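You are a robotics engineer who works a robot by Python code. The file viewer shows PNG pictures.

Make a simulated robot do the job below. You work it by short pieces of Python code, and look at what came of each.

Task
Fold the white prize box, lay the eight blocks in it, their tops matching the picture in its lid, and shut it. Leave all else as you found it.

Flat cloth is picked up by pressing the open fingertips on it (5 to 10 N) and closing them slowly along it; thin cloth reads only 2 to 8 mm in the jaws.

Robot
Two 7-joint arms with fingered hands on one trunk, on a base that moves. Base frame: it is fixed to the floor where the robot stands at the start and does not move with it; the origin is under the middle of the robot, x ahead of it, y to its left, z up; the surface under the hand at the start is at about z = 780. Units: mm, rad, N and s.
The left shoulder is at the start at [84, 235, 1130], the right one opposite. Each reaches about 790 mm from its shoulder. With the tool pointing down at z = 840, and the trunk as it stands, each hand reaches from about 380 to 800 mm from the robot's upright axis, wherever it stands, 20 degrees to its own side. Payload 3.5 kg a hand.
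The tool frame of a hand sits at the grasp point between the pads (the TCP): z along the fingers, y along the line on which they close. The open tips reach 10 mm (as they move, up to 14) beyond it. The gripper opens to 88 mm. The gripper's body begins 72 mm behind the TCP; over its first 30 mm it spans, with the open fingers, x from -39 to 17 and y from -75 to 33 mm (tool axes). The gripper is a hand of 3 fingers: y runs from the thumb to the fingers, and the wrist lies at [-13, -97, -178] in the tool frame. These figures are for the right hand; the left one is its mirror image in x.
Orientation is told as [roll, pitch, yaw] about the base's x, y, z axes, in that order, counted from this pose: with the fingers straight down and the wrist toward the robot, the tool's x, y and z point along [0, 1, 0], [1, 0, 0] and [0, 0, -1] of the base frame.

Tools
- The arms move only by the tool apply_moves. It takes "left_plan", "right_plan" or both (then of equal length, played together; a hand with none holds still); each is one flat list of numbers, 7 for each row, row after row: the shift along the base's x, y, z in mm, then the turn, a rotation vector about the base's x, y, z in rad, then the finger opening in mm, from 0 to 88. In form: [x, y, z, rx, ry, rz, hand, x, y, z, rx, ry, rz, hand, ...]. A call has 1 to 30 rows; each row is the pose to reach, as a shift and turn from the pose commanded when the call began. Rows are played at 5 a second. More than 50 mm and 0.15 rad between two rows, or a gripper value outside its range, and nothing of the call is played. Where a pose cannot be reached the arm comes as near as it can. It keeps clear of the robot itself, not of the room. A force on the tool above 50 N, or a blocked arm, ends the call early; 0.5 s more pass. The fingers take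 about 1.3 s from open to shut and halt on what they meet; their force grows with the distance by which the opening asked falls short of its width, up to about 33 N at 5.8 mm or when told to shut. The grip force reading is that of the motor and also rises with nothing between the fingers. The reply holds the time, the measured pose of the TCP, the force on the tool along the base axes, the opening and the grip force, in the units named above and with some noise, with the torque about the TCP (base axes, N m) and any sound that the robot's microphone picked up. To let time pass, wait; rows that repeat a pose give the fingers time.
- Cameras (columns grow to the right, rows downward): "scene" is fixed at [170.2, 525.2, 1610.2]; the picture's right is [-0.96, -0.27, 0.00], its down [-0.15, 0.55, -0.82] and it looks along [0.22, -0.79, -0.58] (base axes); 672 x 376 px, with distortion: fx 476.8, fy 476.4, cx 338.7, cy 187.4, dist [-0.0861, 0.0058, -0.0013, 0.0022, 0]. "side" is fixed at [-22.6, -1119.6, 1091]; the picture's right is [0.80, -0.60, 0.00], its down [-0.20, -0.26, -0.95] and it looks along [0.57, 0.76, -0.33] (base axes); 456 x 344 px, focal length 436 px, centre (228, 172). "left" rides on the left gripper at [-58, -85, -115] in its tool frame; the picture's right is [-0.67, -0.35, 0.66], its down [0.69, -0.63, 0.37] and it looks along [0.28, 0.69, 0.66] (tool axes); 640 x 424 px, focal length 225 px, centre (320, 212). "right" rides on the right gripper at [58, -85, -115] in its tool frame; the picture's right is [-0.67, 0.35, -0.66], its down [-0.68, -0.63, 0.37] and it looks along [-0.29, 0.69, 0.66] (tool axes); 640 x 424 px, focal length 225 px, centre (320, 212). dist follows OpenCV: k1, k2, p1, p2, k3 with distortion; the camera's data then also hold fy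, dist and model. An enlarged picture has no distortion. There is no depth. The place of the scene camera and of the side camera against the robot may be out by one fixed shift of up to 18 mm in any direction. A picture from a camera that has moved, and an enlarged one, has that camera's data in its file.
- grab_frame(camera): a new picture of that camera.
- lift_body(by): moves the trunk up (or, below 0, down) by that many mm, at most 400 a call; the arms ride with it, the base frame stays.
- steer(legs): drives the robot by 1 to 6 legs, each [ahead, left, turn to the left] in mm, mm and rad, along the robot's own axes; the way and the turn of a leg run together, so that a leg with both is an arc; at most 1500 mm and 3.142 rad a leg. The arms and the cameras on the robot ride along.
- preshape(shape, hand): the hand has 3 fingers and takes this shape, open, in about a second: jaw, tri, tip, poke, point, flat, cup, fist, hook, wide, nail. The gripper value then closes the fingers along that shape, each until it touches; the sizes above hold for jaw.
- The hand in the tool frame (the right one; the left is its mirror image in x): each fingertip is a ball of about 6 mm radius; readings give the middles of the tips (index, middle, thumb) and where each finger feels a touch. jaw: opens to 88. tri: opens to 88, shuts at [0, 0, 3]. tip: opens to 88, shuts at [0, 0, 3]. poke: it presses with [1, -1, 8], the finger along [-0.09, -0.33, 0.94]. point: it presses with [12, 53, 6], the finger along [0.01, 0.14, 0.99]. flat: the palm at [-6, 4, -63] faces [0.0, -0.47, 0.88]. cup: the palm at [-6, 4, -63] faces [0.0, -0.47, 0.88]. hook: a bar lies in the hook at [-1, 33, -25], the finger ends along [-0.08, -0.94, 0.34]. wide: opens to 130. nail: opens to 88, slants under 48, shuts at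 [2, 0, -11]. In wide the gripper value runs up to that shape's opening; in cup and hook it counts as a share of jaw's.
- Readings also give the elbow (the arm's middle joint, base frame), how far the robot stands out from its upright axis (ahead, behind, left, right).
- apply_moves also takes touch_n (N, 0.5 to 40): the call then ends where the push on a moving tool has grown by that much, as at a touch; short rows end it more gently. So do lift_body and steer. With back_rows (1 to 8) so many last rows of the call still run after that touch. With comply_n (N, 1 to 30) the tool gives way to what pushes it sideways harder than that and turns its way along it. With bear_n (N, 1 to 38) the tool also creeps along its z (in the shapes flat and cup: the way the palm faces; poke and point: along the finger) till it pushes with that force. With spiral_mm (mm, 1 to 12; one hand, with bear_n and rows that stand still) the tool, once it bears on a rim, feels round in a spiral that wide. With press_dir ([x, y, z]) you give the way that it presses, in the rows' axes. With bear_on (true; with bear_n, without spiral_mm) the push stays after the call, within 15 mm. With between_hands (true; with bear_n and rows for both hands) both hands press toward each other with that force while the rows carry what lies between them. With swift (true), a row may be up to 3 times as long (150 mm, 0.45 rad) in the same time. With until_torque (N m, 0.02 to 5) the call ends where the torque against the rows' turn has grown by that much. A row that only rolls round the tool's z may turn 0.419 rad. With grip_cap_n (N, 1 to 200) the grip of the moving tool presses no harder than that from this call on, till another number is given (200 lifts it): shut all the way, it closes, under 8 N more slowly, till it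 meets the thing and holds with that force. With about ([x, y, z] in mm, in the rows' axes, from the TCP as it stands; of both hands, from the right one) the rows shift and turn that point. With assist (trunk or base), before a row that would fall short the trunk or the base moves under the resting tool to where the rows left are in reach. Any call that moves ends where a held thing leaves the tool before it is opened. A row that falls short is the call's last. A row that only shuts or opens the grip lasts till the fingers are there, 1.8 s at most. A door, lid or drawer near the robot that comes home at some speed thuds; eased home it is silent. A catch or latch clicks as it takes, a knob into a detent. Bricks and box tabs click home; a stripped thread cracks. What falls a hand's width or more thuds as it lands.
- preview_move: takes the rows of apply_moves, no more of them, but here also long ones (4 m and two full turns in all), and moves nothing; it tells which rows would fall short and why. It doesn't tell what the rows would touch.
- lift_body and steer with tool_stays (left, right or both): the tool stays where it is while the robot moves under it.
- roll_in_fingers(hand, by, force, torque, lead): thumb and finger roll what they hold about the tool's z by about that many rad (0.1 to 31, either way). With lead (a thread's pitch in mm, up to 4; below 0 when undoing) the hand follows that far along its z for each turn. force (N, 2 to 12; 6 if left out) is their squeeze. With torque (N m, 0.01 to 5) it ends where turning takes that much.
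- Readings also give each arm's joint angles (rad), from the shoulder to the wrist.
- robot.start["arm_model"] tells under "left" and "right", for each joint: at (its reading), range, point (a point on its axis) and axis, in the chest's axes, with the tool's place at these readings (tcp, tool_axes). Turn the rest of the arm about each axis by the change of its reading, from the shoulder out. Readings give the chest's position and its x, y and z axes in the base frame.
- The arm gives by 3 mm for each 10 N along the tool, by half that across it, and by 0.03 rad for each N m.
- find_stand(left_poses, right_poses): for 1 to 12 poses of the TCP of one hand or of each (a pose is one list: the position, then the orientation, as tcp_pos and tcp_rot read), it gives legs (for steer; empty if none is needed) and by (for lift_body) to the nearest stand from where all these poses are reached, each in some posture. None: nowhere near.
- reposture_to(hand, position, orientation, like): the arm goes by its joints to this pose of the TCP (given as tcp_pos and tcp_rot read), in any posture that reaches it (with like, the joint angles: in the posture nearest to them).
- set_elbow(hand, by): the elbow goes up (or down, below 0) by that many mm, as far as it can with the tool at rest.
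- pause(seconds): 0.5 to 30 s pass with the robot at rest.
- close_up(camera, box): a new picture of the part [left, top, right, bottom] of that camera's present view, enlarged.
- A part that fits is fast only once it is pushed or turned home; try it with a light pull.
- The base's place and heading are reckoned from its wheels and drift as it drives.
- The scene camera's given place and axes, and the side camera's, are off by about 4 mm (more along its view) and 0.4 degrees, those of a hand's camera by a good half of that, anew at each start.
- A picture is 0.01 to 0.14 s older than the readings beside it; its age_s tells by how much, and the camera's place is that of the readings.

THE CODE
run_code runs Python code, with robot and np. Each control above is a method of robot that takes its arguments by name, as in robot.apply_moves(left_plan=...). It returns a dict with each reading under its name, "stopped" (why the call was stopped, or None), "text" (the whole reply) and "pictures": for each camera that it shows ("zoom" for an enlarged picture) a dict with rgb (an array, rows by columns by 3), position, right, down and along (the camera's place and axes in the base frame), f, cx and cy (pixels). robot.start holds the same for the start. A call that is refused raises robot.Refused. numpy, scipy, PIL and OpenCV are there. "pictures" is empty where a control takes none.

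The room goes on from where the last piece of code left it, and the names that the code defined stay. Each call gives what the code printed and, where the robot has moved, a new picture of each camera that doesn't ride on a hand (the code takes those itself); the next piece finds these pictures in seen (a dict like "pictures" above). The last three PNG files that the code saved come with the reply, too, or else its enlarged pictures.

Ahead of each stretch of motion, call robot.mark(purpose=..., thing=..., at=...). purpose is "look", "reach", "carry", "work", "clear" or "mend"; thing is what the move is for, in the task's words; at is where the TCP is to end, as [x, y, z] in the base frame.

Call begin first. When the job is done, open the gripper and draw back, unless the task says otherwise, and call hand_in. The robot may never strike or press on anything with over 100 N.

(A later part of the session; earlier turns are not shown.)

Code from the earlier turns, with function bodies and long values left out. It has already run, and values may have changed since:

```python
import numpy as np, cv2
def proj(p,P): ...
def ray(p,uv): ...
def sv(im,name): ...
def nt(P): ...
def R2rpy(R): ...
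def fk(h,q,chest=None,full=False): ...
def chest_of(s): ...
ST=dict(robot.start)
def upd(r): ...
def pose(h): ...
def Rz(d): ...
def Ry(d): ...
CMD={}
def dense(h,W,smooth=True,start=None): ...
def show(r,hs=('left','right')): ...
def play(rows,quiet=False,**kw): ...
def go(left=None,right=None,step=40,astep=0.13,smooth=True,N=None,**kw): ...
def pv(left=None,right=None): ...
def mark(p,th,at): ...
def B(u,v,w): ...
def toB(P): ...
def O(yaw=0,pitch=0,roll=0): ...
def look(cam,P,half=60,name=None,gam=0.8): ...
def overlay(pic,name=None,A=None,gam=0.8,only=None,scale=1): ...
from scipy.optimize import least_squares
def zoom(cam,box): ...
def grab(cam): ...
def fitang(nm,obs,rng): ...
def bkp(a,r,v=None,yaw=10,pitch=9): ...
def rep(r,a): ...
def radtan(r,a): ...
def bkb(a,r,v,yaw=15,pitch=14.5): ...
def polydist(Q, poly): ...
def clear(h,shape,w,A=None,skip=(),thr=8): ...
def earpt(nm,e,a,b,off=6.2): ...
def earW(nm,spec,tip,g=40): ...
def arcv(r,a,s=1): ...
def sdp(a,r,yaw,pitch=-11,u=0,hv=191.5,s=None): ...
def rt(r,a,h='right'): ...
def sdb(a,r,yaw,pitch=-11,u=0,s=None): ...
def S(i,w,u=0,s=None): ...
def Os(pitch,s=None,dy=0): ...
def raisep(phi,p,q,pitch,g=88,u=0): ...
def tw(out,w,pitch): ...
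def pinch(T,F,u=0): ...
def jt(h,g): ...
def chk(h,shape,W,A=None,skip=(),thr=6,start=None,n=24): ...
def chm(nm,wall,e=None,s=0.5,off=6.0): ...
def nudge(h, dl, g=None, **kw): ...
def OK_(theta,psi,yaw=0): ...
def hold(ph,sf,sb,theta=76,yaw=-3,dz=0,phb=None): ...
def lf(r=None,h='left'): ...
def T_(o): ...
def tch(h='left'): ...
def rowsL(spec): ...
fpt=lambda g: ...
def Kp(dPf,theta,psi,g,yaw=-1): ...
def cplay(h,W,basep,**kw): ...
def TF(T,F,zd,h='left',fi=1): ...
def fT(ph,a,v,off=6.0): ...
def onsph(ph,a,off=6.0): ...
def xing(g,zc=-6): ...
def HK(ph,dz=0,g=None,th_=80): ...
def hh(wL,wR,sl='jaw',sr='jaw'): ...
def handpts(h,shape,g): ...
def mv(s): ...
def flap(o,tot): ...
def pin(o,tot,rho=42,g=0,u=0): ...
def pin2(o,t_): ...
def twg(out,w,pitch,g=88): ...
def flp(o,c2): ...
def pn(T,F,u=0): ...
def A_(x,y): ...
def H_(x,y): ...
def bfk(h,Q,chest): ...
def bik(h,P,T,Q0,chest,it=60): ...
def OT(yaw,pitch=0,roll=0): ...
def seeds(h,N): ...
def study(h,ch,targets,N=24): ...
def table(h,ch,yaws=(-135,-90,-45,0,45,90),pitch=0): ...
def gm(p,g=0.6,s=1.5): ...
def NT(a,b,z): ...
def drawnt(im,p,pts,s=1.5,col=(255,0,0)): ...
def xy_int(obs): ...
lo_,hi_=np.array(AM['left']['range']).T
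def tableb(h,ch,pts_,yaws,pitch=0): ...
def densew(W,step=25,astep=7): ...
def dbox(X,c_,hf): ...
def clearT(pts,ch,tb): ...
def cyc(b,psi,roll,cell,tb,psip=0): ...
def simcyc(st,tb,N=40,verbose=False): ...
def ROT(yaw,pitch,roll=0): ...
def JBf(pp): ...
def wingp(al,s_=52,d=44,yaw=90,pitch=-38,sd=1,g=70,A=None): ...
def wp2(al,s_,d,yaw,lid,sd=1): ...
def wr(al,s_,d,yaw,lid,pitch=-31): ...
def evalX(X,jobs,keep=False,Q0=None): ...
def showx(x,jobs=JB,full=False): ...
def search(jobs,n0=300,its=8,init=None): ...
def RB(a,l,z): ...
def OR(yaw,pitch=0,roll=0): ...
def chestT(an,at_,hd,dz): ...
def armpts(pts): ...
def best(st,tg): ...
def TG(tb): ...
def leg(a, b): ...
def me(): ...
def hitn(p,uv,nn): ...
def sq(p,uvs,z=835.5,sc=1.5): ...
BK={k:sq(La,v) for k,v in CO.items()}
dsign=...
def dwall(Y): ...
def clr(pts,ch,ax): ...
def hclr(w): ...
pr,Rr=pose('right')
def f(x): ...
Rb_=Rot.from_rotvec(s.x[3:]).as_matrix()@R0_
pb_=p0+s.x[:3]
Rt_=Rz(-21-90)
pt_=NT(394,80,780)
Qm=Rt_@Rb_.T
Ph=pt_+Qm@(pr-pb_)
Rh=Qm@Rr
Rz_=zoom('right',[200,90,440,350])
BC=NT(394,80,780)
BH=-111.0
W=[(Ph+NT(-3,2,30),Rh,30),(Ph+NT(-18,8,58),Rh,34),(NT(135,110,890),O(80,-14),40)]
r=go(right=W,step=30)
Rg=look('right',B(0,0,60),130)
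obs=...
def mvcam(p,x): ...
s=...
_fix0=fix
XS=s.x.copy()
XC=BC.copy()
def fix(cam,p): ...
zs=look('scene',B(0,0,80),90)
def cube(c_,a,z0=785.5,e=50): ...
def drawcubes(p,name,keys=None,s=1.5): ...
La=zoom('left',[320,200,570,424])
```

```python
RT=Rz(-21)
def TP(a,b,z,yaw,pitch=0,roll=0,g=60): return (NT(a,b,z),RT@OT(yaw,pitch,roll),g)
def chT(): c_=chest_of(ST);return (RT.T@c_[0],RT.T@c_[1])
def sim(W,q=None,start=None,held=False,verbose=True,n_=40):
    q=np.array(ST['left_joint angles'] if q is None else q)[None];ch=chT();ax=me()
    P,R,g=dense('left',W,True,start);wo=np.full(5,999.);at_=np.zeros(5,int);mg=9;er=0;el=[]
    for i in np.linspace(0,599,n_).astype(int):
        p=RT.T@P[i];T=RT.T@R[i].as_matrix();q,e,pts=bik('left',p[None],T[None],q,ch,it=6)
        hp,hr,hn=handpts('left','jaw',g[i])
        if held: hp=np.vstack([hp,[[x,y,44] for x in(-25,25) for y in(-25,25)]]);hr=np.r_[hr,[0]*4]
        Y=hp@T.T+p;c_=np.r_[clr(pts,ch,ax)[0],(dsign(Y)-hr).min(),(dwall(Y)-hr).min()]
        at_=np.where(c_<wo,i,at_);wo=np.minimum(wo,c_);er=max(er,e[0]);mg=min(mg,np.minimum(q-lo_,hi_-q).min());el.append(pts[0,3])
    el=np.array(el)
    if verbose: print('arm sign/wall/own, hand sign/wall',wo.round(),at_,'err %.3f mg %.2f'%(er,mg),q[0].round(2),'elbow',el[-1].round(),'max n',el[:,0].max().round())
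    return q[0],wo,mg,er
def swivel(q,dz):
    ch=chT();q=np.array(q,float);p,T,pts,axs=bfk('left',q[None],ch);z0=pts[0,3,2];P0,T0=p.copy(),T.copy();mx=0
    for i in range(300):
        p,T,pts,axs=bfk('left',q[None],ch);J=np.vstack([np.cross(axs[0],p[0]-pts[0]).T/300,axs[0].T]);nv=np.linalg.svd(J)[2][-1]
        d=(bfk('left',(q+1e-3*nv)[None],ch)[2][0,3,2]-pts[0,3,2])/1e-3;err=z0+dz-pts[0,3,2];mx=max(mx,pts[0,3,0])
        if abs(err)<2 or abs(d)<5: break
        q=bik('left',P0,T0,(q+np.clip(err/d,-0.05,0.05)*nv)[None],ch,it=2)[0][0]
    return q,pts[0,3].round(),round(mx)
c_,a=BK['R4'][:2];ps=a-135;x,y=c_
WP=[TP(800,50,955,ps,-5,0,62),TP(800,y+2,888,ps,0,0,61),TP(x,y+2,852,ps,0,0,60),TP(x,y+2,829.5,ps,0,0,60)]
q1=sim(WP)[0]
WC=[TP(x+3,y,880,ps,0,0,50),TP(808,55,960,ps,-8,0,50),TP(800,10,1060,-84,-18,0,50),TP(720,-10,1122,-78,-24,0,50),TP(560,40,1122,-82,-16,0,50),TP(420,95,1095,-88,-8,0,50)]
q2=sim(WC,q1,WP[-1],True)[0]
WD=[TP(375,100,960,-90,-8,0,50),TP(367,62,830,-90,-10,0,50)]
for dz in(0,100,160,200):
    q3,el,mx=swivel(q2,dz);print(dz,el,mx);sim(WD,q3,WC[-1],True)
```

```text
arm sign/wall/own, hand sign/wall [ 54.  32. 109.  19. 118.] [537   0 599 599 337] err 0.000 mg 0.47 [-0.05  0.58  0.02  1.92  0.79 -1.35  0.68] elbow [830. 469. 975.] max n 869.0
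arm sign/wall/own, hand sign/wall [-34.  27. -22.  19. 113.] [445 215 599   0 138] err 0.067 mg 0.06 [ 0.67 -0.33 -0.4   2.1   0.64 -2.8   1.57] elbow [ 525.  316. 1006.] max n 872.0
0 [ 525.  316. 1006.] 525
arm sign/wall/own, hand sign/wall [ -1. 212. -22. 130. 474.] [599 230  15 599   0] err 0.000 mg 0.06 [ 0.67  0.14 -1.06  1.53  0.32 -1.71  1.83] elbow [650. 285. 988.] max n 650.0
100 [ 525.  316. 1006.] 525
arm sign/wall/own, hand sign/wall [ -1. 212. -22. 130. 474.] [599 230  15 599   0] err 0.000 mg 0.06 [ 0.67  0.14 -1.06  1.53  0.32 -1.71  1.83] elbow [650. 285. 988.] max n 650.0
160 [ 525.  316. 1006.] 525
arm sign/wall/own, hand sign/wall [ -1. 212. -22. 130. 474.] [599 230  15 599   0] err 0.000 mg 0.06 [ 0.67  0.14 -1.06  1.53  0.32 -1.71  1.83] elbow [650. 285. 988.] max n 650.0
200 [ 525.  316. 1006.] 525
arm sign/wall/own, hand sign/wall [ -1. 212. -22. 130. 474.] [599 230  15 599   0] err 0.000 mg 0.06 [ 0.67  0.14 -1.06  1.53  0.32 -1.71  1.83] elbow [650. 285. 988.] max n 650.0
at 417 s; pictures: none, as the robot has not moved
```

```python
WC=[TP(x+3,y,880,ps,0,0,50),TP(812,45,960,ps,-6,0,50),TP(810,-50,1060,-84,-8,0,50),TP(765,-95,1120,-80,-8,0,50)]
q2=sim(WC,q1,WP[-1],True)[0]
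WD=[TP(640,-50,1125,-80,-8,0,50),TP(470,50,1115,-86,-6,0,50),TP(385,100,1020,-90,-6,0,50),TP(372,98,920,-90,-8,0,50),TP(367,62,832,-90,-10,0,50)]
for dz in(60,120,180,240,280):
    q3,el,mx=swivel(q2,dz);print(dz,el,mx,q3.round(2));q4=sim(WD,q3,WC[-1],True)[0]
    if dz in(120,180,240):
        for cell in((476,53),(476,107),(316,107)): sim(WD[:2]+[TP(cell[0]*.8+80,105,1000,-90,-6,0,50),TP(cell[0],cell[1],832,-90,-10 if cell[1]<80 else 0,0,50)],q3,WC[-1],True)
        print('  picks')
        for nm,w in(('R7',TP(872,14,830,-4)),('B8',TP(851,91,830,32,10,25)),('B5',TP(866,-128,830,-41)),('R3',TP(797,14,830,-89)),('R2',TP(796,-60,830,-90,0,-28))):
            p=nt(w[0]);print('  ',nm,end=' ');sim([(NT(835,p[1]*.7-20,1010),w[1],60),(w[0]+NT(max(0,810-p[0]),0,60),w[1],60),w],q3,WC[-1])
```

```text
arm sign/wall/own, hand sign/wall [ 54.  23. 109.  19. 105.] [ 46 383   0   0 322] err 0.000 mg 0.46 [ 0.82  0.77 -0.03  1.61  1.15 -1.95  1.07] elbow [ 828.  242. 1107.] max n 873.0
60 [ 877.  259. 1166.] 877 [ 0.89  1.06 -0.37  1.62  1.29 -1.7   1.2 ]
arm sign/wall/own, hand sign/wall [-16.  50.  67.  29. 153.] [568   0 552  61   0] err 0.000 mg 0.37 [ 1.07  0.27 -1.5   1.54  0.71 -1.72  2.3 ] elbow [ 654.  203. 1074.] max n 877.0
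120 [ 898.  270. 1227.] 898 [ 1.06  1.26 -0.74  1.63  1.37 -1.45  1.26]
arm sign/wall/own, hand sign/wall [ 11.  29.  67.  29. 153.] [599   0 552  61   0] err 0.000 mg 0.41 [ 1.17  0.27 -1.62  1.54  0.78 -1.68  2.4 ] elbow [ 645.  189. 1100.] max n 898.0
arm sign/wall/own, hand sign/wall [-24.  29.  74.  21. 153.] [599   0 552 599   0] err 0.000 mg 0.27 [ 1.04  0.61 -1.56  1.8   0.63 -1.6   2.29] elbow [ 754.  206. 1098.] max n 898.0
arm sign/wall/own, hand sign/wall [-28.  29.  68.  22. 153.] [599   0 599 599   0] err 0.000 mg 0.28 [ 0.99  0.64 -1.49  1.93  0.82 -1.7   2.26] elbow [ 764.  215. 1090.] max n 898.0
arm sign/wall/own, hand sign/wall [ 38.  29.  77.  29. 153.] [599   0 599  61   0] err 0.000 mg 0.39 [ 1.19  0.13 -1.56  1.46  0.99 -1.72  2.35] elbow [ 603.  197. 1096.] max n 898.0
  picks
   R7 arm sign/wall/own, hand sign/wall [ 43.  25. 204.  47.  32.] [537  92 599 537 522] err 0.000 mg 0.08 [ 0.8   1.05 -1.1   1.33  1.29 -1.79  2.71] elbow [ 876.  275. 1128.] max n 902.0
   B8 arm sign/wall/own, hand sign/wall [ 95.  29. 197.  97.  60.] [552   0 368 215 537] err 0.039 mg 0.06 [ 1.21  1.03 -1.85  1.06  2.37 -1.76  2.74] elbow [ 848.  225. 1191.] max n 898.0
   B5 arm sign/wall/own, hand sign/wall [ 68.  29. 171.  49.  43.] [599   0 599 383 491] err 0.000 mg 0.54 [ 0.99  0.72 -0.99  0.57  0.97 -1.05  1.52] elbow [ 786.  212. 1113.] max n 898.0
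   R3 arm sign/wall/own, hand sign/wall [ 80. -48. 217.  40.  81.] [583 337   0 599 276] err 0.000 mg 0.73 [ 0.44  1.18 -0.78  1.64  0.89 -0.83  1.07] elbow [ 920.  352. 1117.] max n 946.0
   R2 arm sign/wall/own, hand sign/wall [141. -17. 184.  78.  -3.] [599 199 599 599 261] err 0.000 mg 0.81 [ 0.55  0.9  -0.52  0.98  1.91 -0.8   0.02] elbow [ 868.  308. 1072.] max n 929.0
180 [ 898.  276. 1287.] 900 [ 1.38  1.39 -1.23  1.64  1.42 -1.21  1.31]
arm sign/wall/own, hand sign/wall [ 55.  29.  67.  29. 153.] [599   0 552  61   0] err 0.000 mg 0.35 [ 1.33  0.25 -1.8   1.54  0.89 -1.6   2.54] elbow [ 625.  174. 1139.] max n 898.0
arm sign/wall/own, hand sign/wall [  4.  29.  74.  21. 153.] [599   0 552 599   0] err 0.000 mg 0.27 [ 1.24  0.59 -1.79  1.8   0.7  -1.54  2.48] elbow [ 732.  179. 1143.] max n 898.0
arm sign/wall/own, hand sign/wall [  5.  29.  68.  22. 153.] [599   0 599 599   0] err 0.000 mg 0.28 [ 1.21  0.63 -1.74  1.93  0.87 -1.59  2.44] elbow [ 743.  183. 1141.] max n 898.0
arm sign/wall/own, hand sign/wall [ 77.  29.  77.  29. 153.] [599   0 599  61   0] err 0.000 mg 0.36 [ 1.35  0.12 -1.73  1.46  1.09 -1.6   2.46] elbow [ 585.  182. 1137.] max n 898.0
  picks
   R7 arm sign/wall/own, hand sign/wall [ 43.  26. 206.  47.  32.] [537  61 599 537 522] err 0.000 mg 0.15 [ 1.06  1.1  -1.56  1.34  1.43 -1.57  2.76] elbow [ 869.  247. 1176.] max n 901.0
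   B8 arm sign/wall/own, hand sign/wall [ 95.  29. 197.  97.  60.] [552   0 368 215 537] err 0.025 mg 0.06 [ 1.21  1.03 -1.86  1.05  2.37 -1.76  2.74] elbow [ 848.  224. 1192.] max n 898.0
   B5 arm sign/wall/own, hand sign/wall [ 68.  29. 174.  49.  43.] [522   0 599 383 491] err 0.000 mg 0.54 [ 1.09  0.76 -1.4   0.58  1.23 -0.95  1.59] elbow [ 787.  203. 1133.] max n 898.0
   R3 arm sign/wall/own, hand sign/wall [ 80. -20. 215.  40.  81.] [583 476   0 599 276] err 0.000 mg 0.71 [ 0.77  1.31 -1.3   1.65  0.76 -0.65  1.37] elbow [ 921.  316. 1174.] max n 939.0
   R2 arm sign/wall/own, hand sign/wall [154.  -7. 205.  78.  -3.] [599 261 599 599 261] err 0.000 mg 0.51 [ 0.7   1.04 -0.98  0.99  2.31 -0.58 -0.17] elbow [ 882.  292. 1113.] max n 930.0
240 [ 881.  277. 1347.] 900 [ 1.82  1.39 -1.84  1.64  1.45 -0.95  1.35]
arm sign/wall/own, hand sign/wall [125.  46.  67.  29. 153.] [599   0 552  61   0] err 0.000 mg 0.19 [ 1.58  0.15 -2.08  1.53  1.01 -1.42  2.73] elbow [ 578.  168. 1197.] max n 881.0
arm sign/wall/own, hand sign/wall [ 55.  46.  74.  21. 153.] [599   0 552 599   0] err 0.000 mg 0.19 [ 1.51  0.48 -2.12  1.79  0.78 -1.42  2.75] elbow [ 679.  156. 1204.] max n 881.0
arm sign/wall/own, hand sign/wall [ 60.  46.  68.  22. 153.] [599   0 599 599   0] err 0.000 mg 0.27 [ 1.52  0.52 -2.08  1.92  0.91 -1.4   2.69] elbow [ 689.  156. 1210.] max n 881.0
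arm sign/wall/own, hand sign/wall [143.  46.  77.  29. 153.] [599   0 599  61   0] err 0.000 mg 0.32 [ 1.61  0.04 -2.    1.45  1.23 -1.35  2.59] elbow [ 544.  179. 1198.] max n 881.0
  picks
   R7 arm sign/wall/own, hand sign/wall [ 43.  45. 193.  47.  32.] [537  30 307 537 522] err 0.000 mg 0.22 [ 1.38  1.03 -2.11  1.33  1.58 -1.27  2.78] elbow [ 838.  212. 1224.] max n 882.0
   B8 arm sign/wall/own, hand sign/wall [ 95.  46. 183.  97.  60.] [552   0 291 215 537] err 0.015 mg 0.06 [ 1.37  0.97 -2.22  1.05  2.55 -1.57  2.6 ] elbow [ 826.  205. 1214.] max n 881.0
   B5 arm sign/wall/own, hand sign/wall [ 68.  46. 174.  49.  43.] [599   0 599 383 491] err 0.000 mg 0.54 [ 1.22  0.75 -1.9   0.58  1.57 -0.8   1.62] elbow [ 777.  191. 1154.] max n 881.0
   R3 arm sign/wall/own, hand sign/wall [ 80.   2. 203.  40.  81.] [583 307   0 599 276] err 0.000 mg 0.63 [ 1.09  1.31 -1.75  1.65  0.58 -0.53  1.69] elbow [ 908.  286. 1213.] max n 925.0
   R2 arm sign/wall/own, hand sign/wall [159.  -6. 203.  78.  -3.] [599 261   0 599 261] err 0.000 mg 0.16 [ 0.84  1.1  -1.31  0.99  2.7  -0.47 -0.41] elbow [ 883.  276. 1140.] max n 922.0
280 [ 858.  274. 1385.] 900 [ 2.08  1.32 -2.23  1.64  1.47 -0.75  1.38]
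arm sign/wall/own, hand sign/wall [166.  69.  67.  29. 153.] [599   0 552  61   0] err 0.000 mg 0.09 [ 1.74  0.04 -2.27  1.53  1.08 -1.26  2.86] elbow [ 537.  178. 1230.] max n 858.0
at 417 s; pictures: none, as the robot has not moved
```

```python
pS=grab('scene');z=zoom('scene',[0,90,200,250]);im=gm(z,0.8)
p_,T_2,pts,axs=fk('left',ST['left_joint angles'],chest_of(ST),True)
def circ(im,p,P,r_,col,s=1.5):
    uv=proj(p,P)*s;d=(P-p['position'])@p['along'];cv2.circle(im,tuple(uv.astype(int)),int(r_*p['f']/d*s),col,1,cv2.LINE_AA);cv2.circle(im,tuple(uv.astype(int)),2,col,-1)
Y,rr=armpts(pts[None])
for P,r_ in zip(Y[0][::2],rr[::2]): circ(im,z,P,r_,(255,0,0))
circ(im,z,pts[3],77,(255,255,0));circ(im,z,pts[5],52,(0,255,0));sv(im,'a.png')
z2=zoom('side',[170,0,300,90]);im=gm(z2,0.6,2)
for P,r_ in zip(Y[0][::2],rr[::2]): circ(im,z2,P,r_,(255,0,0),2)
circ(im,z2,pts[3],77,(255,255,0),2);sv(im,'b.png')
Rg=grab('right');im=gm(Rg,0.7)
for P,r_ in zip(Y[0][::2],rr[::2]): circ(im,Rg,P,r_,(255,0,0))
sv(im,'c.png');print(pts[3].round(),ST['left_elbow'],(RT.T@axs[3]).round(2))
```

```text
[ 939.   24. 1034.] [939.9, 25.8, 1035.0] [-0.73 -0.17 -0.66]
at 417 s; pictures: a.png, b.png, c.png
```

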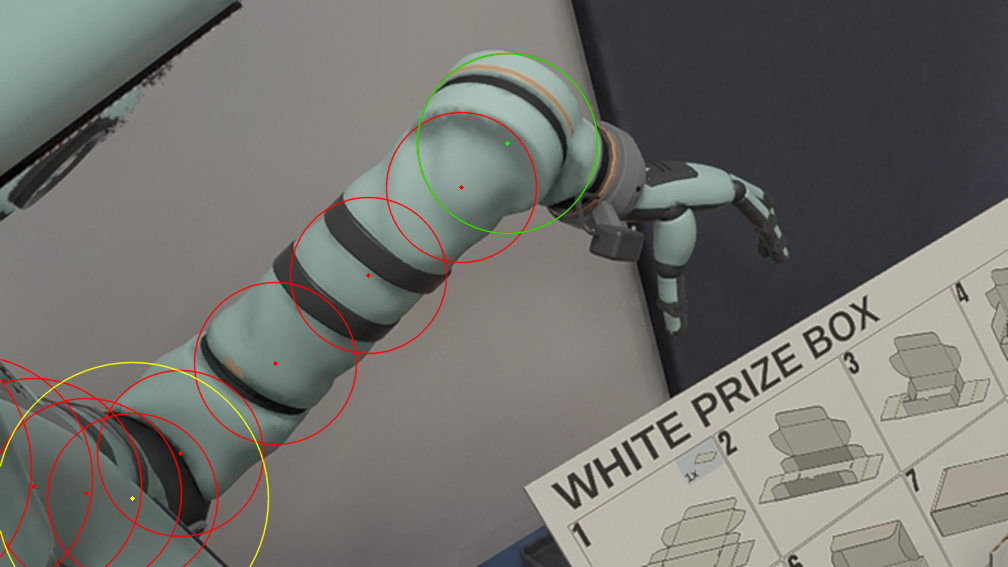

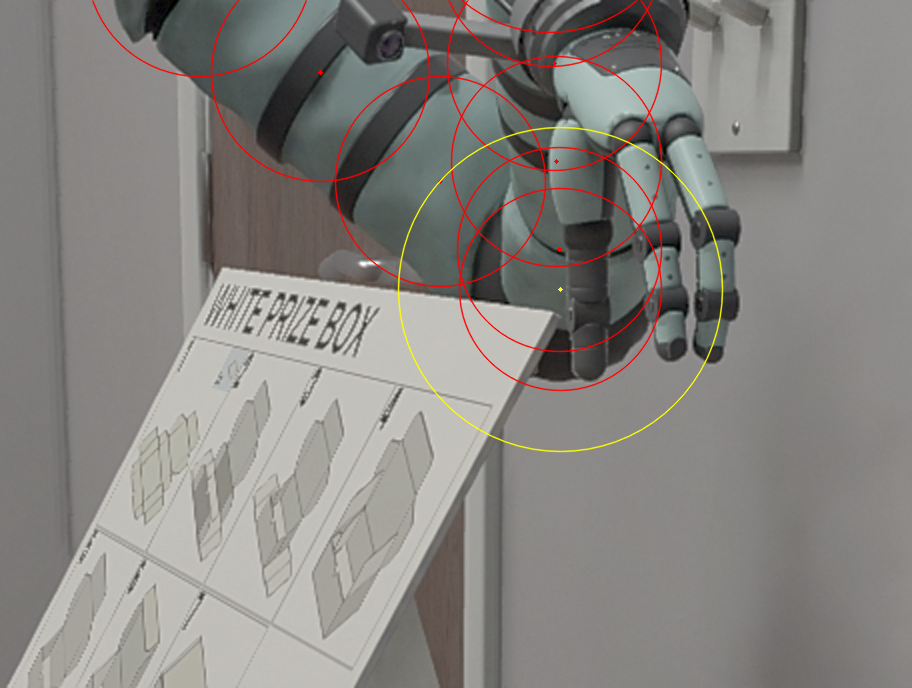

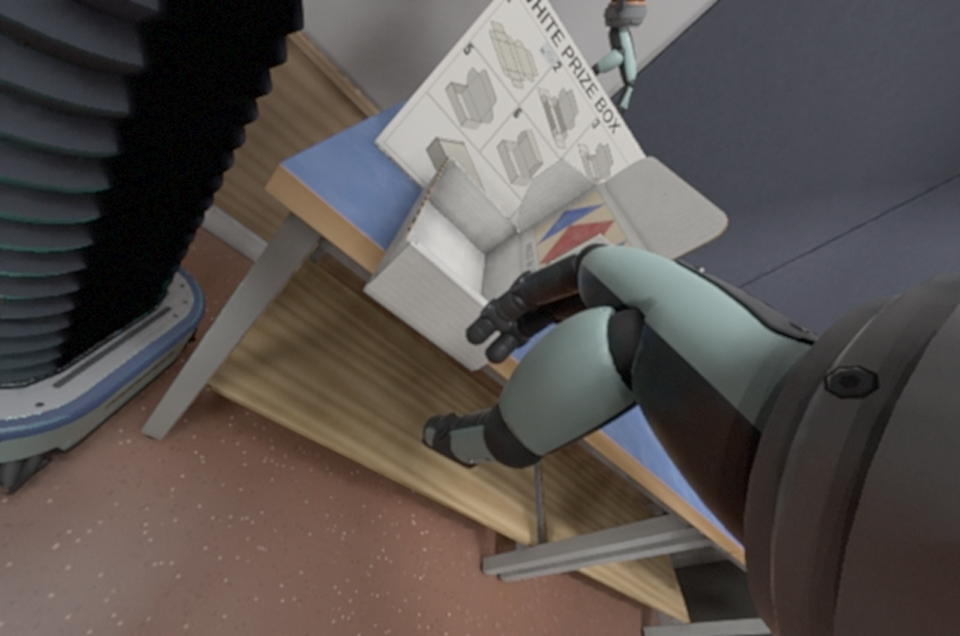

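```python
def rep(): print('  TCP',nt(pose('left')[0]),'elbow',nt(np.array(ST['left_elbow'])).round(),'q',np.round(ST['left_joint angles'],2))
WP=[TP(806,48,955,ps,-5,0,62),TP(802,y+2,892,ps,0,0,61),TP(x+6,y+2,864,ps,0,0,60)]
sim(WP)
mark('reach','red block',TP(x,y,829.5,0)[0])
r=go(left=WP,step=34,grip_cap_n=14);rep()
Lg=look('left',NT(x,y,825),130);drawcubes(Lg,'a.png',['R4','R3','B8'])
```

```text
arm sign/wall/own, hand sign/wall [ 59.  32. 117.  34. 114.] [599   0 599 599 322] err 0.000 mg 0.48 [-0.04  0.62  0.07  2.    0.89 -1.47  0.73] elbow [841. 464. 983.] max n 870.0
t 419.3 stopped: None
  left [765.6, -198.2, 863.9] [-0.004, -0.006, -1.881] F [0.5, 0.3, -1.0] w 58.5 gf 0.0
  | left joints allow a turn about the tool's z of: [4.712, -2.967]
  | stops so far: 1, the hardest at 51 N
  TCP [785.8  89.3 863.9] elbow [844. 469. 985.] q [-0.04  0.63  0.08  2.    0.9  -1.45  0.71]
at 419 s; pictures: scene, side, a.png
```

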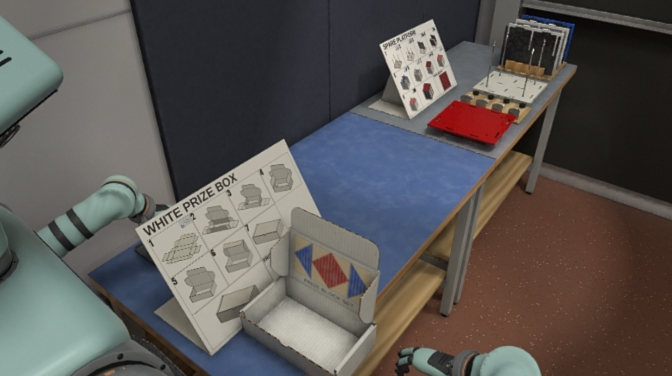

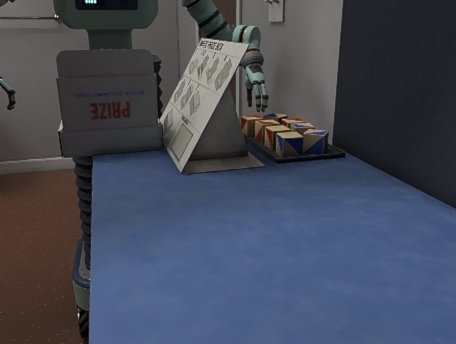

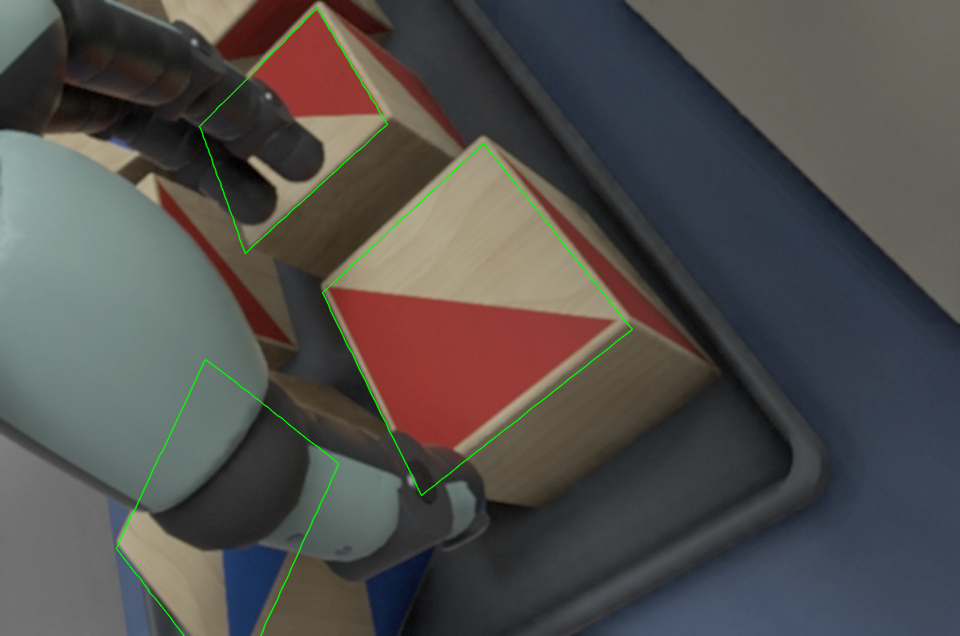

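```python
def fitcube(p,obs,c0,a0,z0=785.5,fixz=False,s=1.5):
    def f(x):
        T,Bo=cube(x[:2],x[2],x[3],49.4);V=np.vstack([T,Bo]);o=[]
        for uv in obs:
            U=proj(p,np.array([NT(*v) for v in V]));U0=proj(p,np.array([NT(*v) for v in np.vstack(cube(c0,a0,z0))]));i=np.linalg.norm(U0-np.array(uv)/s,axis=1).argmin();o+=list(U[i]-np.array(uv)/s)
        return np.r_[o,(x[3]-z0)*(30 if fixz else 0.3)]
    r_=least_squares(f,[c0[0],c0[1],a0,z0]);print('cube',r_.x.round(1),'res',np.abs(r_.fun).max().round(1));return r_.x
xx=fitcube(Lg,[(485,138),(321,286),(629,322),(720,371),(535,506)],*BK['R4'][:2])
ZT=xx[3]+50
def tipsT(): p,R=pose('left');return np.array([nt(p+R@np.array(f)) for f in ST['left_fingertips']])
def grasp(x,y,ps,zt,pitch=0,roll=0,g=60,depth=10,back=1.0,lat=0):
    R=RT@OT(ps,pitch,roll);c_=NT(x,y,zt-depth)+RT@Rz(ps)@np.array([-back,lat,0]);return (c_-R@np.array([1.0,0,3.3]),R,g)
w=grasp(xx[0],xx[1],xx[2]-135,ZT);print(nt(w[0]))
r=go(left=[(w[0]+[0,0,14],w[1],60),w],step=12,touch_n=6) if 0 else go(left=[(w[0]+[0,0,16],w[1],60),w],step=11);rep();print(tipsT(),ST['left_ft_force'])
r=play({'left':[(w[0],w[1],30)]},grip_cap_n=14);print(tipsT(),ST['left_fingertips'])
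Lg=look('left',NT(x,y,815),110);sv(gm(Lg,0.7),'a.png')
```

```text
cube [778.1  86.5  47.8 787.2] res 3.0
[777.1  87.4 830.5]
t 420.6 stopped: None
  left [758.5, -197.4, 830.7] [-0.004, -0.009, -1.891] F [-0.4, -0.1, 1.5] w 58.5 gf 0.1
  | left_touch: [-, [8.4, 49.9, -3.3], -]
  | left joints allow a turn about the tool's z of: [4.712, -2.967]
  | stops so far: 1, the hardest at 51 N
  TCP [778.9  87.5 830.7] elbow [830. 468. 978.] q [-0.05  0.59  0.03  1.92  0.81 -1.34  0.66]
[[775.5  51.9 827.7]
 [789.5  51.4 828. ]
 [777.4 124.2 828.2]] [-0.4, -0.1, 1.5]
t 422.1 stopped: None
  left [757.8, -197.7, 830.2] [-0.004, -0.008, -1.891] F [-0.4, -0.2, 0.2] w 45.0 gf 14.1
  | left_mean force: [0.05, -0.04, 0.18]
  | left_touch: [[-5.3, 26.0, 4.4], [8.6, 26.1, 2.7], [-0.3, -25.1, 3.1]]
  | right_mean force: [0.17, -0.02, 0.01]
  | left joints allow a turn about the tool's z of: [4.712, -2.967]
  | stops so far: 1, the hardest at 51 N
[[774.   56.8 826.5]
 [789.2  57.1 827. ]
 [777.5 116.4 826.9]] [[-5.7, 29.9, 4.0], [9.5, 30.3, 3.4], [0.6, -29.4, 3.1]]
at 422 s; pictures: scene, side, a.png
```

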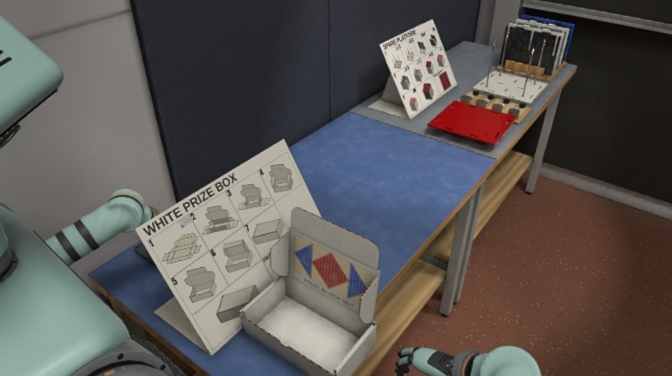

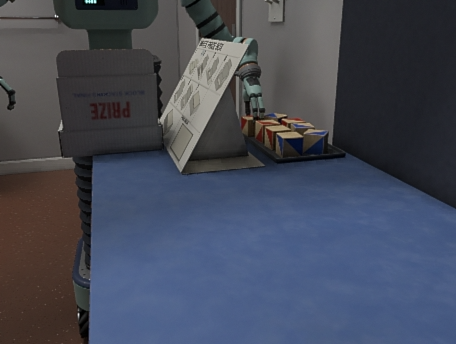

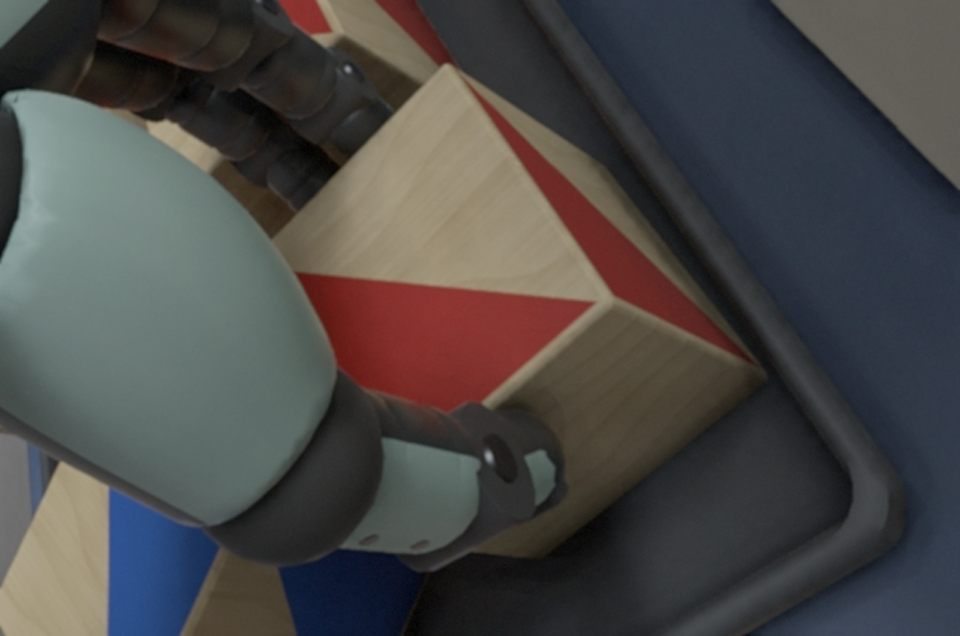

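```python
def inhand(p,obs,c0,a0,z0=787.0):
    xx=fitcube(p,obs,c0,a0,z0,fixz=False);pl,Rl=pose('left');Rb=RT@Rz(xx[2]-45);cb=NT(xx[0],xx[1],xx[3]+25)
    return Rl.T@(cb-pl),Rl.T@Rb      # block centre and axes in the tool frame; its +x+y corner is the coloured one
HB_=inhand(Lg,[(447,64),(611,301),(765,374),(541,557)],xx[:2],xx[2]);print(HB_[0].round(1))
x,y=xx[:2]
WC=[TP(x+6,y,872,ps,0,0,30),TP(812,48,955,ps,-6,0,30),TP(810,-50,1060,-84,-8,0,30),TP(762,-105,1122,-80,-8,0,30)]
q2=sim([(w[0],w[1],50) for w in WC],held=True)[0]
for dz in(230,250): print(swivel(q2,dz))
mark('carry','red block',B(30,-27,50))
r=go(left=WC,step=38);rep();print(ST['left_ft_force'])
```

```text
cube [779.   86.4  48.9 785.9] res 1.2
[ 0.7  0.5 19.3]
arm sign/wall/own, hand sign/wall [ 56.  22. 108.  18. 105.] [ 30 368   0   0 291] err 0.000 mg 0.47 [ 0.86  0.76 -0.05  1.57  1.13 -1.93  1.05] elbow [ 822.  235. 1112.] max n 873.0
(array([ 1.77180976,  1.3675545 , -1.77318554,  1.59533461,  1.46910361, -0.97014391,  1.32487931]), array([ 877.,  269., 1340.]), 893)
(array([ 1.92450608,  1.33959357, -1.99766951,  1.59189927,  1.48622043, -0.86506315,  1.33710189]), array([ 866.,  269., 1362.]), 893)
t 424.9 stopped: None
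  left [674.8, -372.7, 1122.7] [-0.002, -0.143, -1.766] F [-0.6, -0.3, -0.7] w 44.0 gf 14.3
  | left_touch: [[-5.2, 26.1, 3.2], [8.8, 26.0, 4.0], [0.8, -24.6, 3.6]]
  | left joints allow a turn about the tool's z of: [1.745, -1.92]
  | stops so far: 1, the hardest at 51 N
  TCP [ 763.5 -106.1 1122.7] elbow [ 826.  235. 1115.] q [ 0.86  0.77 -0.05  1.57  1.14 -1.92  1.05]
[-0.6, -0.3, -0.7]
at 425 s; pictures: scene, side
```

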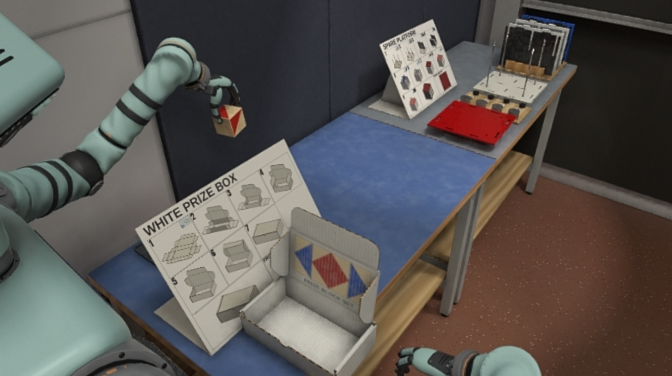

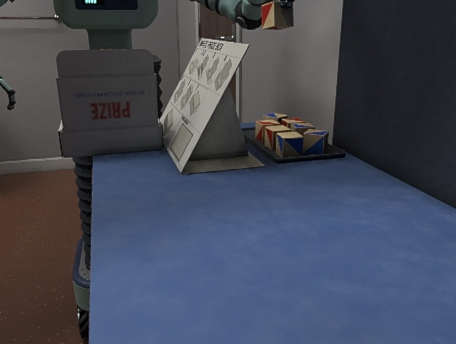

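```python
r=upd(robot.set_elbow(hand='left',by=228));show(r,('left',));rep();CMD.pop('left',None)
def blockpose(u,v,corner,tilt=0,lift=0):
    # hand pose that sets the held block at (u,v), standing on its front bottom edge when tilted
    Rb=Rz(BH)@Rz(corner-45);Q=Rz(BH)@Ry(-tilt)@Rz(-BH);e_=B(u-25,v,2.8+lift);cb=e_+Q@(B(u,v,27.8+lift)-e_)
    Rh=Q@Rb@HB_[1].T;return cb-Rh@HB_[0],Rh
Pf,Rf=blockpose(30,-26.7,135,13);print(toB(Pf),np.degrees(R2rpy(Rz(-BH)@Rf)).round(1))
WD=[TP(640,-55,1125,-80,-8,0,30),TP(470,45,1118,-86,-6,0,30),(B(-16,-18,250),O(0,-6),30),(B(-6,-25,150),O(0,-9),30),(B(0,-26,112),O(0,-10),30)]
sim([(w[0],w[1],50) for w in WD+[(Pf,Rf,50)]],held=True);print(chk('left','jaw',[(w[0],w[1],50) for w in WD+[(Pf,Rf,50)]],thr=14,n=60))
```

```text
t 427.0 stopped: None
  left [674.0, -372.9, 1122.3] [-0.003, -0.144, -1.766] F [0.3, 0.0, -0.2] w 44.1 gf 14.1
  | left_touch: [[-5.1, 26.3, 3.6], [9.1, 25.6, 4.0], [-0.6, -24.0, 3.3]]
  | stops so far: 1, the hardest at 51 N
  TCP [ 762.9 -106.6 1122.3] elbow [ 882.  273. 1341.] q [ 1.76  1.38 -1.76  1.6   1.47 -0.96  1.31]
[ 18.8 -27.3  51.4] [  0.1 -13.5  -1.3]
arm sign/wall/own, hand sign/wall [116.  49.  68.  29. 154.] [599   0 568  61   0] err 0.000 mg 0.22 [ 1.55  0.15 -2.08  1.54  0.95 -1.49  2.77] elbow [ 581.  169. 1187.] max n 878.0
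{'back/ix0': (9, 599), 'back/ix1': (9, 599), 'back/md0': (9, 599), 'back/md1': (9, 599), 'lid/ix0': (9, 599), 'lid/ix1': (9, 599), 'lid/ix2': (11, 599), 'lid/md0': (9, 599), 'lid/md1': (9, 599), 'lid/md2': (10, 599)}
at 427 s; pictures: scene, side
```

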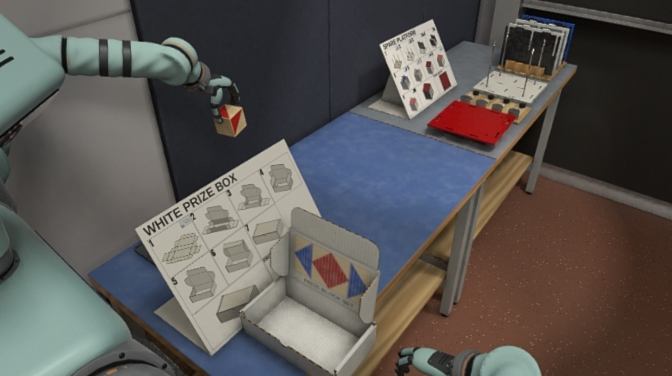

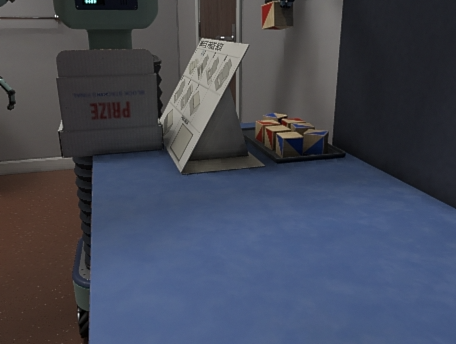

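```python
r=go(left=WD,step=42);rep()
Lg=grab('left');overlay(Lg,'a.png',scale=1.5,only=['front','back','inL','inR','lid','wingR','base'])
zs=look('scene',B(0,0,80),90);overlay(zs,'b.png',scale=1.5,only=['front','inL','inR'])
Rg=look('right',B(0,0,70),130);sv(gm(Rg,0.7),'c.png')
```

```text
t 430.8 stopped: None
  left [371.4, -56.5, 893.2] [0.003, -0.171, -1.933] F [-0.1, 0.9, -0.6] w 43.9 gf 13.7
  | left_touch: [[-4.9, 26.5, 3.1], [9.9, 25.5, 3.4], [0.0, -24.2, 2.7]]
  | left joints allow a turn about the tool's z of: [3.84, -0.349]
  | stops so far: 1, the hardest at 51 N
  TCP [367.   80.4 893.2] elbow [ 590.  160. 1246.] q [ 1.71  0.24 -2.    1.76  1.15 -1.56  2.79]
at 431 s; pictures: scene, side, a.png, b.png, c.png
```

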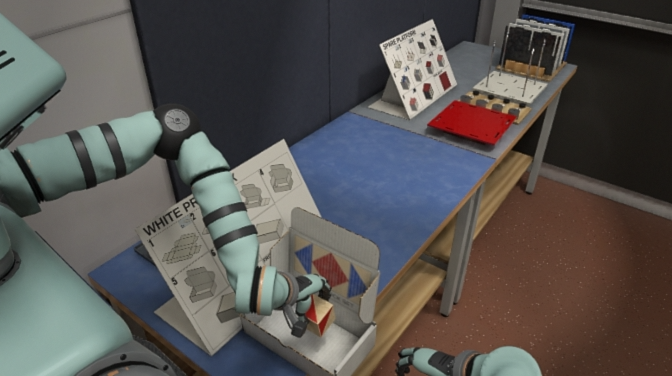

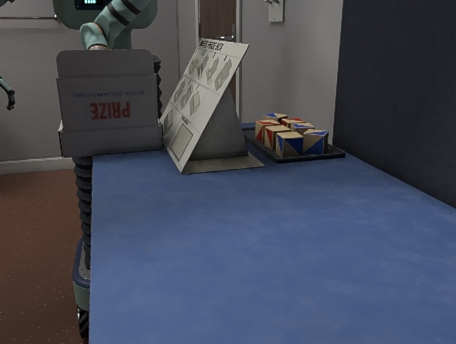

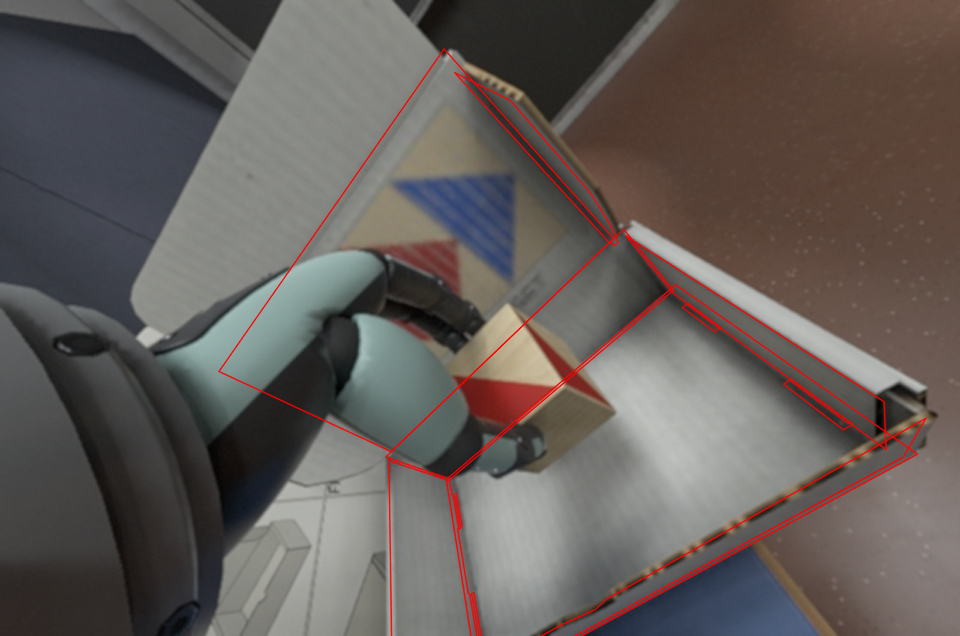

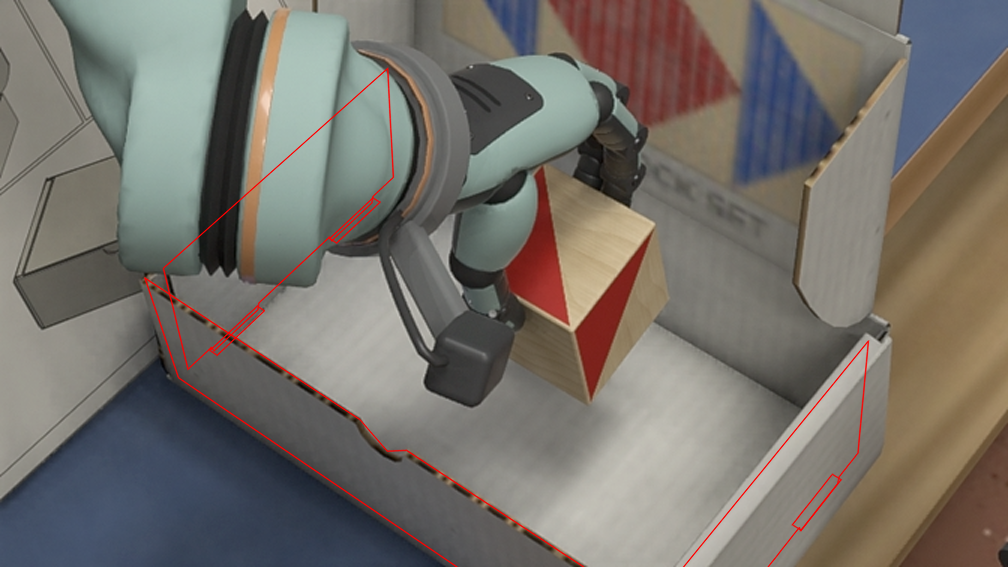

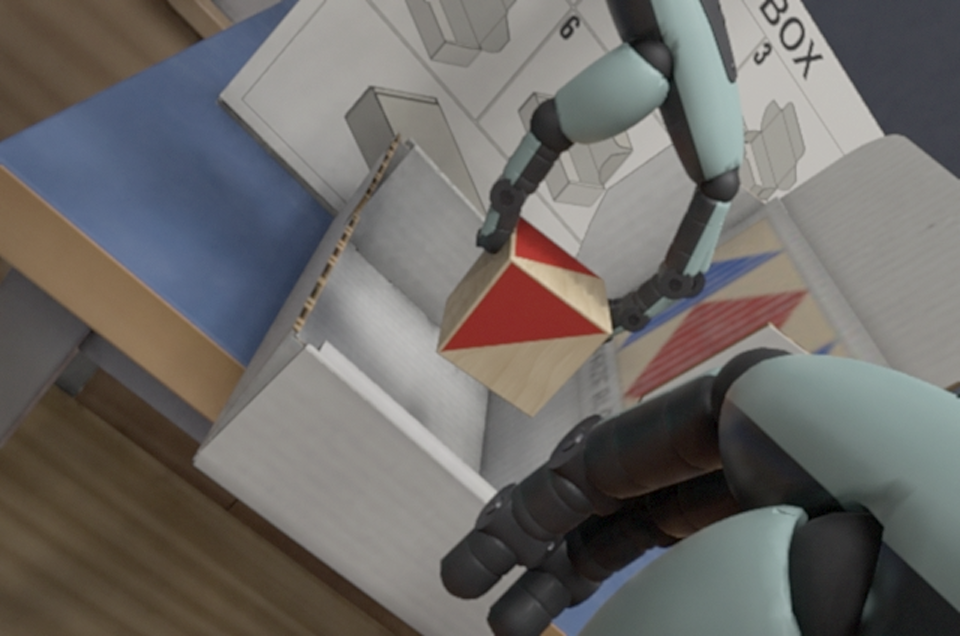

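```python
pl,Rl=pose('left')
def intool(p,uv,x0):
    o,d=ray(p,uv);o=Rl.T@(o-pl);d=Rl.T@d;return (o+d*(x0-o[0])/d[0]).round(1)
for nm,uv,x0 in(('ix DIP back',(648,318),-5),('ix DIP low',(633,332),-5),('ix PIP back',(704,282),-5),('ix mid',(722,225),-5),('knuckle',(738,185),-5),('tip',(613,338),-5),('th nail',(478,238),0),('th IP',(490,192),0),('th MCP',(532,122),0),('blk top back',(611,333),-24.3),('blk top front',(512,262),-24.3)): print(nm,intool(Rg,A_(*uv),x0))
print(ST['left_fingertips'])
z=zoom('left',[380,130,640,320]);overlay(z,'a.png',scale=1.5,only=['base','inR'])
```

```text
ix DIP back [ -5.   40.6 -13.3]
ix DIP low [-5.  40.  -4.9]
ix PIP back [ -5.   47.5 -38.2]
ix mid [ -5.   36.4 -58.4]
knuckle [ -5.   30.1 -72.2]
tip [-5.  35.3  2.3]
th nail [  0.  -34.6   4.4]
th IP [  0.  -41.4 -12.8]
th MCP [  0.  -44.1 -42.1]
blk top back [-24.3  25.8  -5.2]
blk top front [-24.3 -23.1  -4. ]
[[-5.2, 29.0, 2.7], [9.3, 30.2, 3.7], [0.2, -26.9, 3.0]]
at 431 s; pictures: a.png
```

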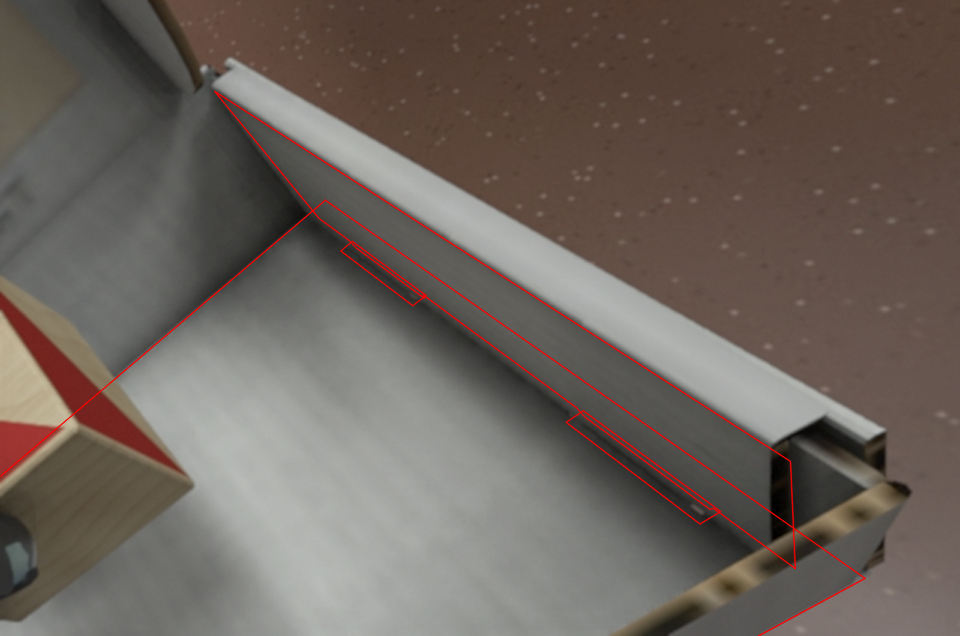

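```python
def place_back(u,v,corner,tilt=10,pre=None):
    Pf,Rf=blockpose(u,v,corner,tilt);U=Rz(BH)@np.array([1.,0,0])
    W=(pre or [])+[(Pf+[0,0,30]-5*U,Rf,30),(Pf+[0,0,6],Rf,30)]
    r=go(left=W,step=16);e=Pf+[0,0,6]-pose('left')[0];print('err',(Rz(-BH)@e).round(1));e[2]=0
    if r['stopped']: return r
    r=play({'left':[(Pf+e*0.8+[0,0,d],Rf,30) for d in(3.5,1.5,0,-1.5,-3,-4.5)]},touch_n=2.5);print(toB(pose('left')[0]),toB(Pf),lf())
    return r
r=place_back(29,-26.7,135);rep()
zs=look('scene',B(20,-20,40),55);sv(gm(zs,0.8),'b.png')
```

```text
t 432.1 stopped: None
  left [364.1, -75.4, 836.5] [0.004, -0.181, -1.955] F [0.2, -0.3, 0.1] w 43.9 gf 13.8
  | left_touch: [[-5.1, 25.7, 2.5], [9.3, 26.0, 2.9], [-0.3, -23.3, 2.9]]
  | left joints allow a turn about the tool's z of: [3.142, -1.047]
  | stops so far: 1, the hardest at 51 N
err [ 0.4 -0.3  0.1]
t 433.4 stopped: stopped in row 4 (left hand): the force on the tool changed by as much as was asked; the commanded pose now lies on the row's line, as far along as the tool got
  left [362.6, -74.8, 832.7] [0.003, -0.18, -1.955] F [0.0, 0.8, 0.7] w 44.0 gf 13.9
  | left_touch: [[-4.8, 26.1, 3.0], [8.6, 26.5, 3.6], [-0.4, -24.1, 2.3]]
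  | left joints allow a turn about the tool's z of: [2.967, -1.047]
  | stops so far: 1, the hardest at 51 N
  | stopped in row 4 (left hand): the force on the tool changed by as much as was asked; the commanded pose now lies on the row's line, as far along as the tool got
[ 19.9 -28.7  52.7] [ 20.3 -27.3  50.6] (array([-0.7, -0.3,  0.7]), array([0., 0., 0.]))
  TCP [365.3  60.1 832.7] elbow [ 608.  168. 1169.] q [ 1.46  0.23 -1.94  1.56  0.94 -1.52  2.63]
at 433 s; pictures: scene, side, b.png
```

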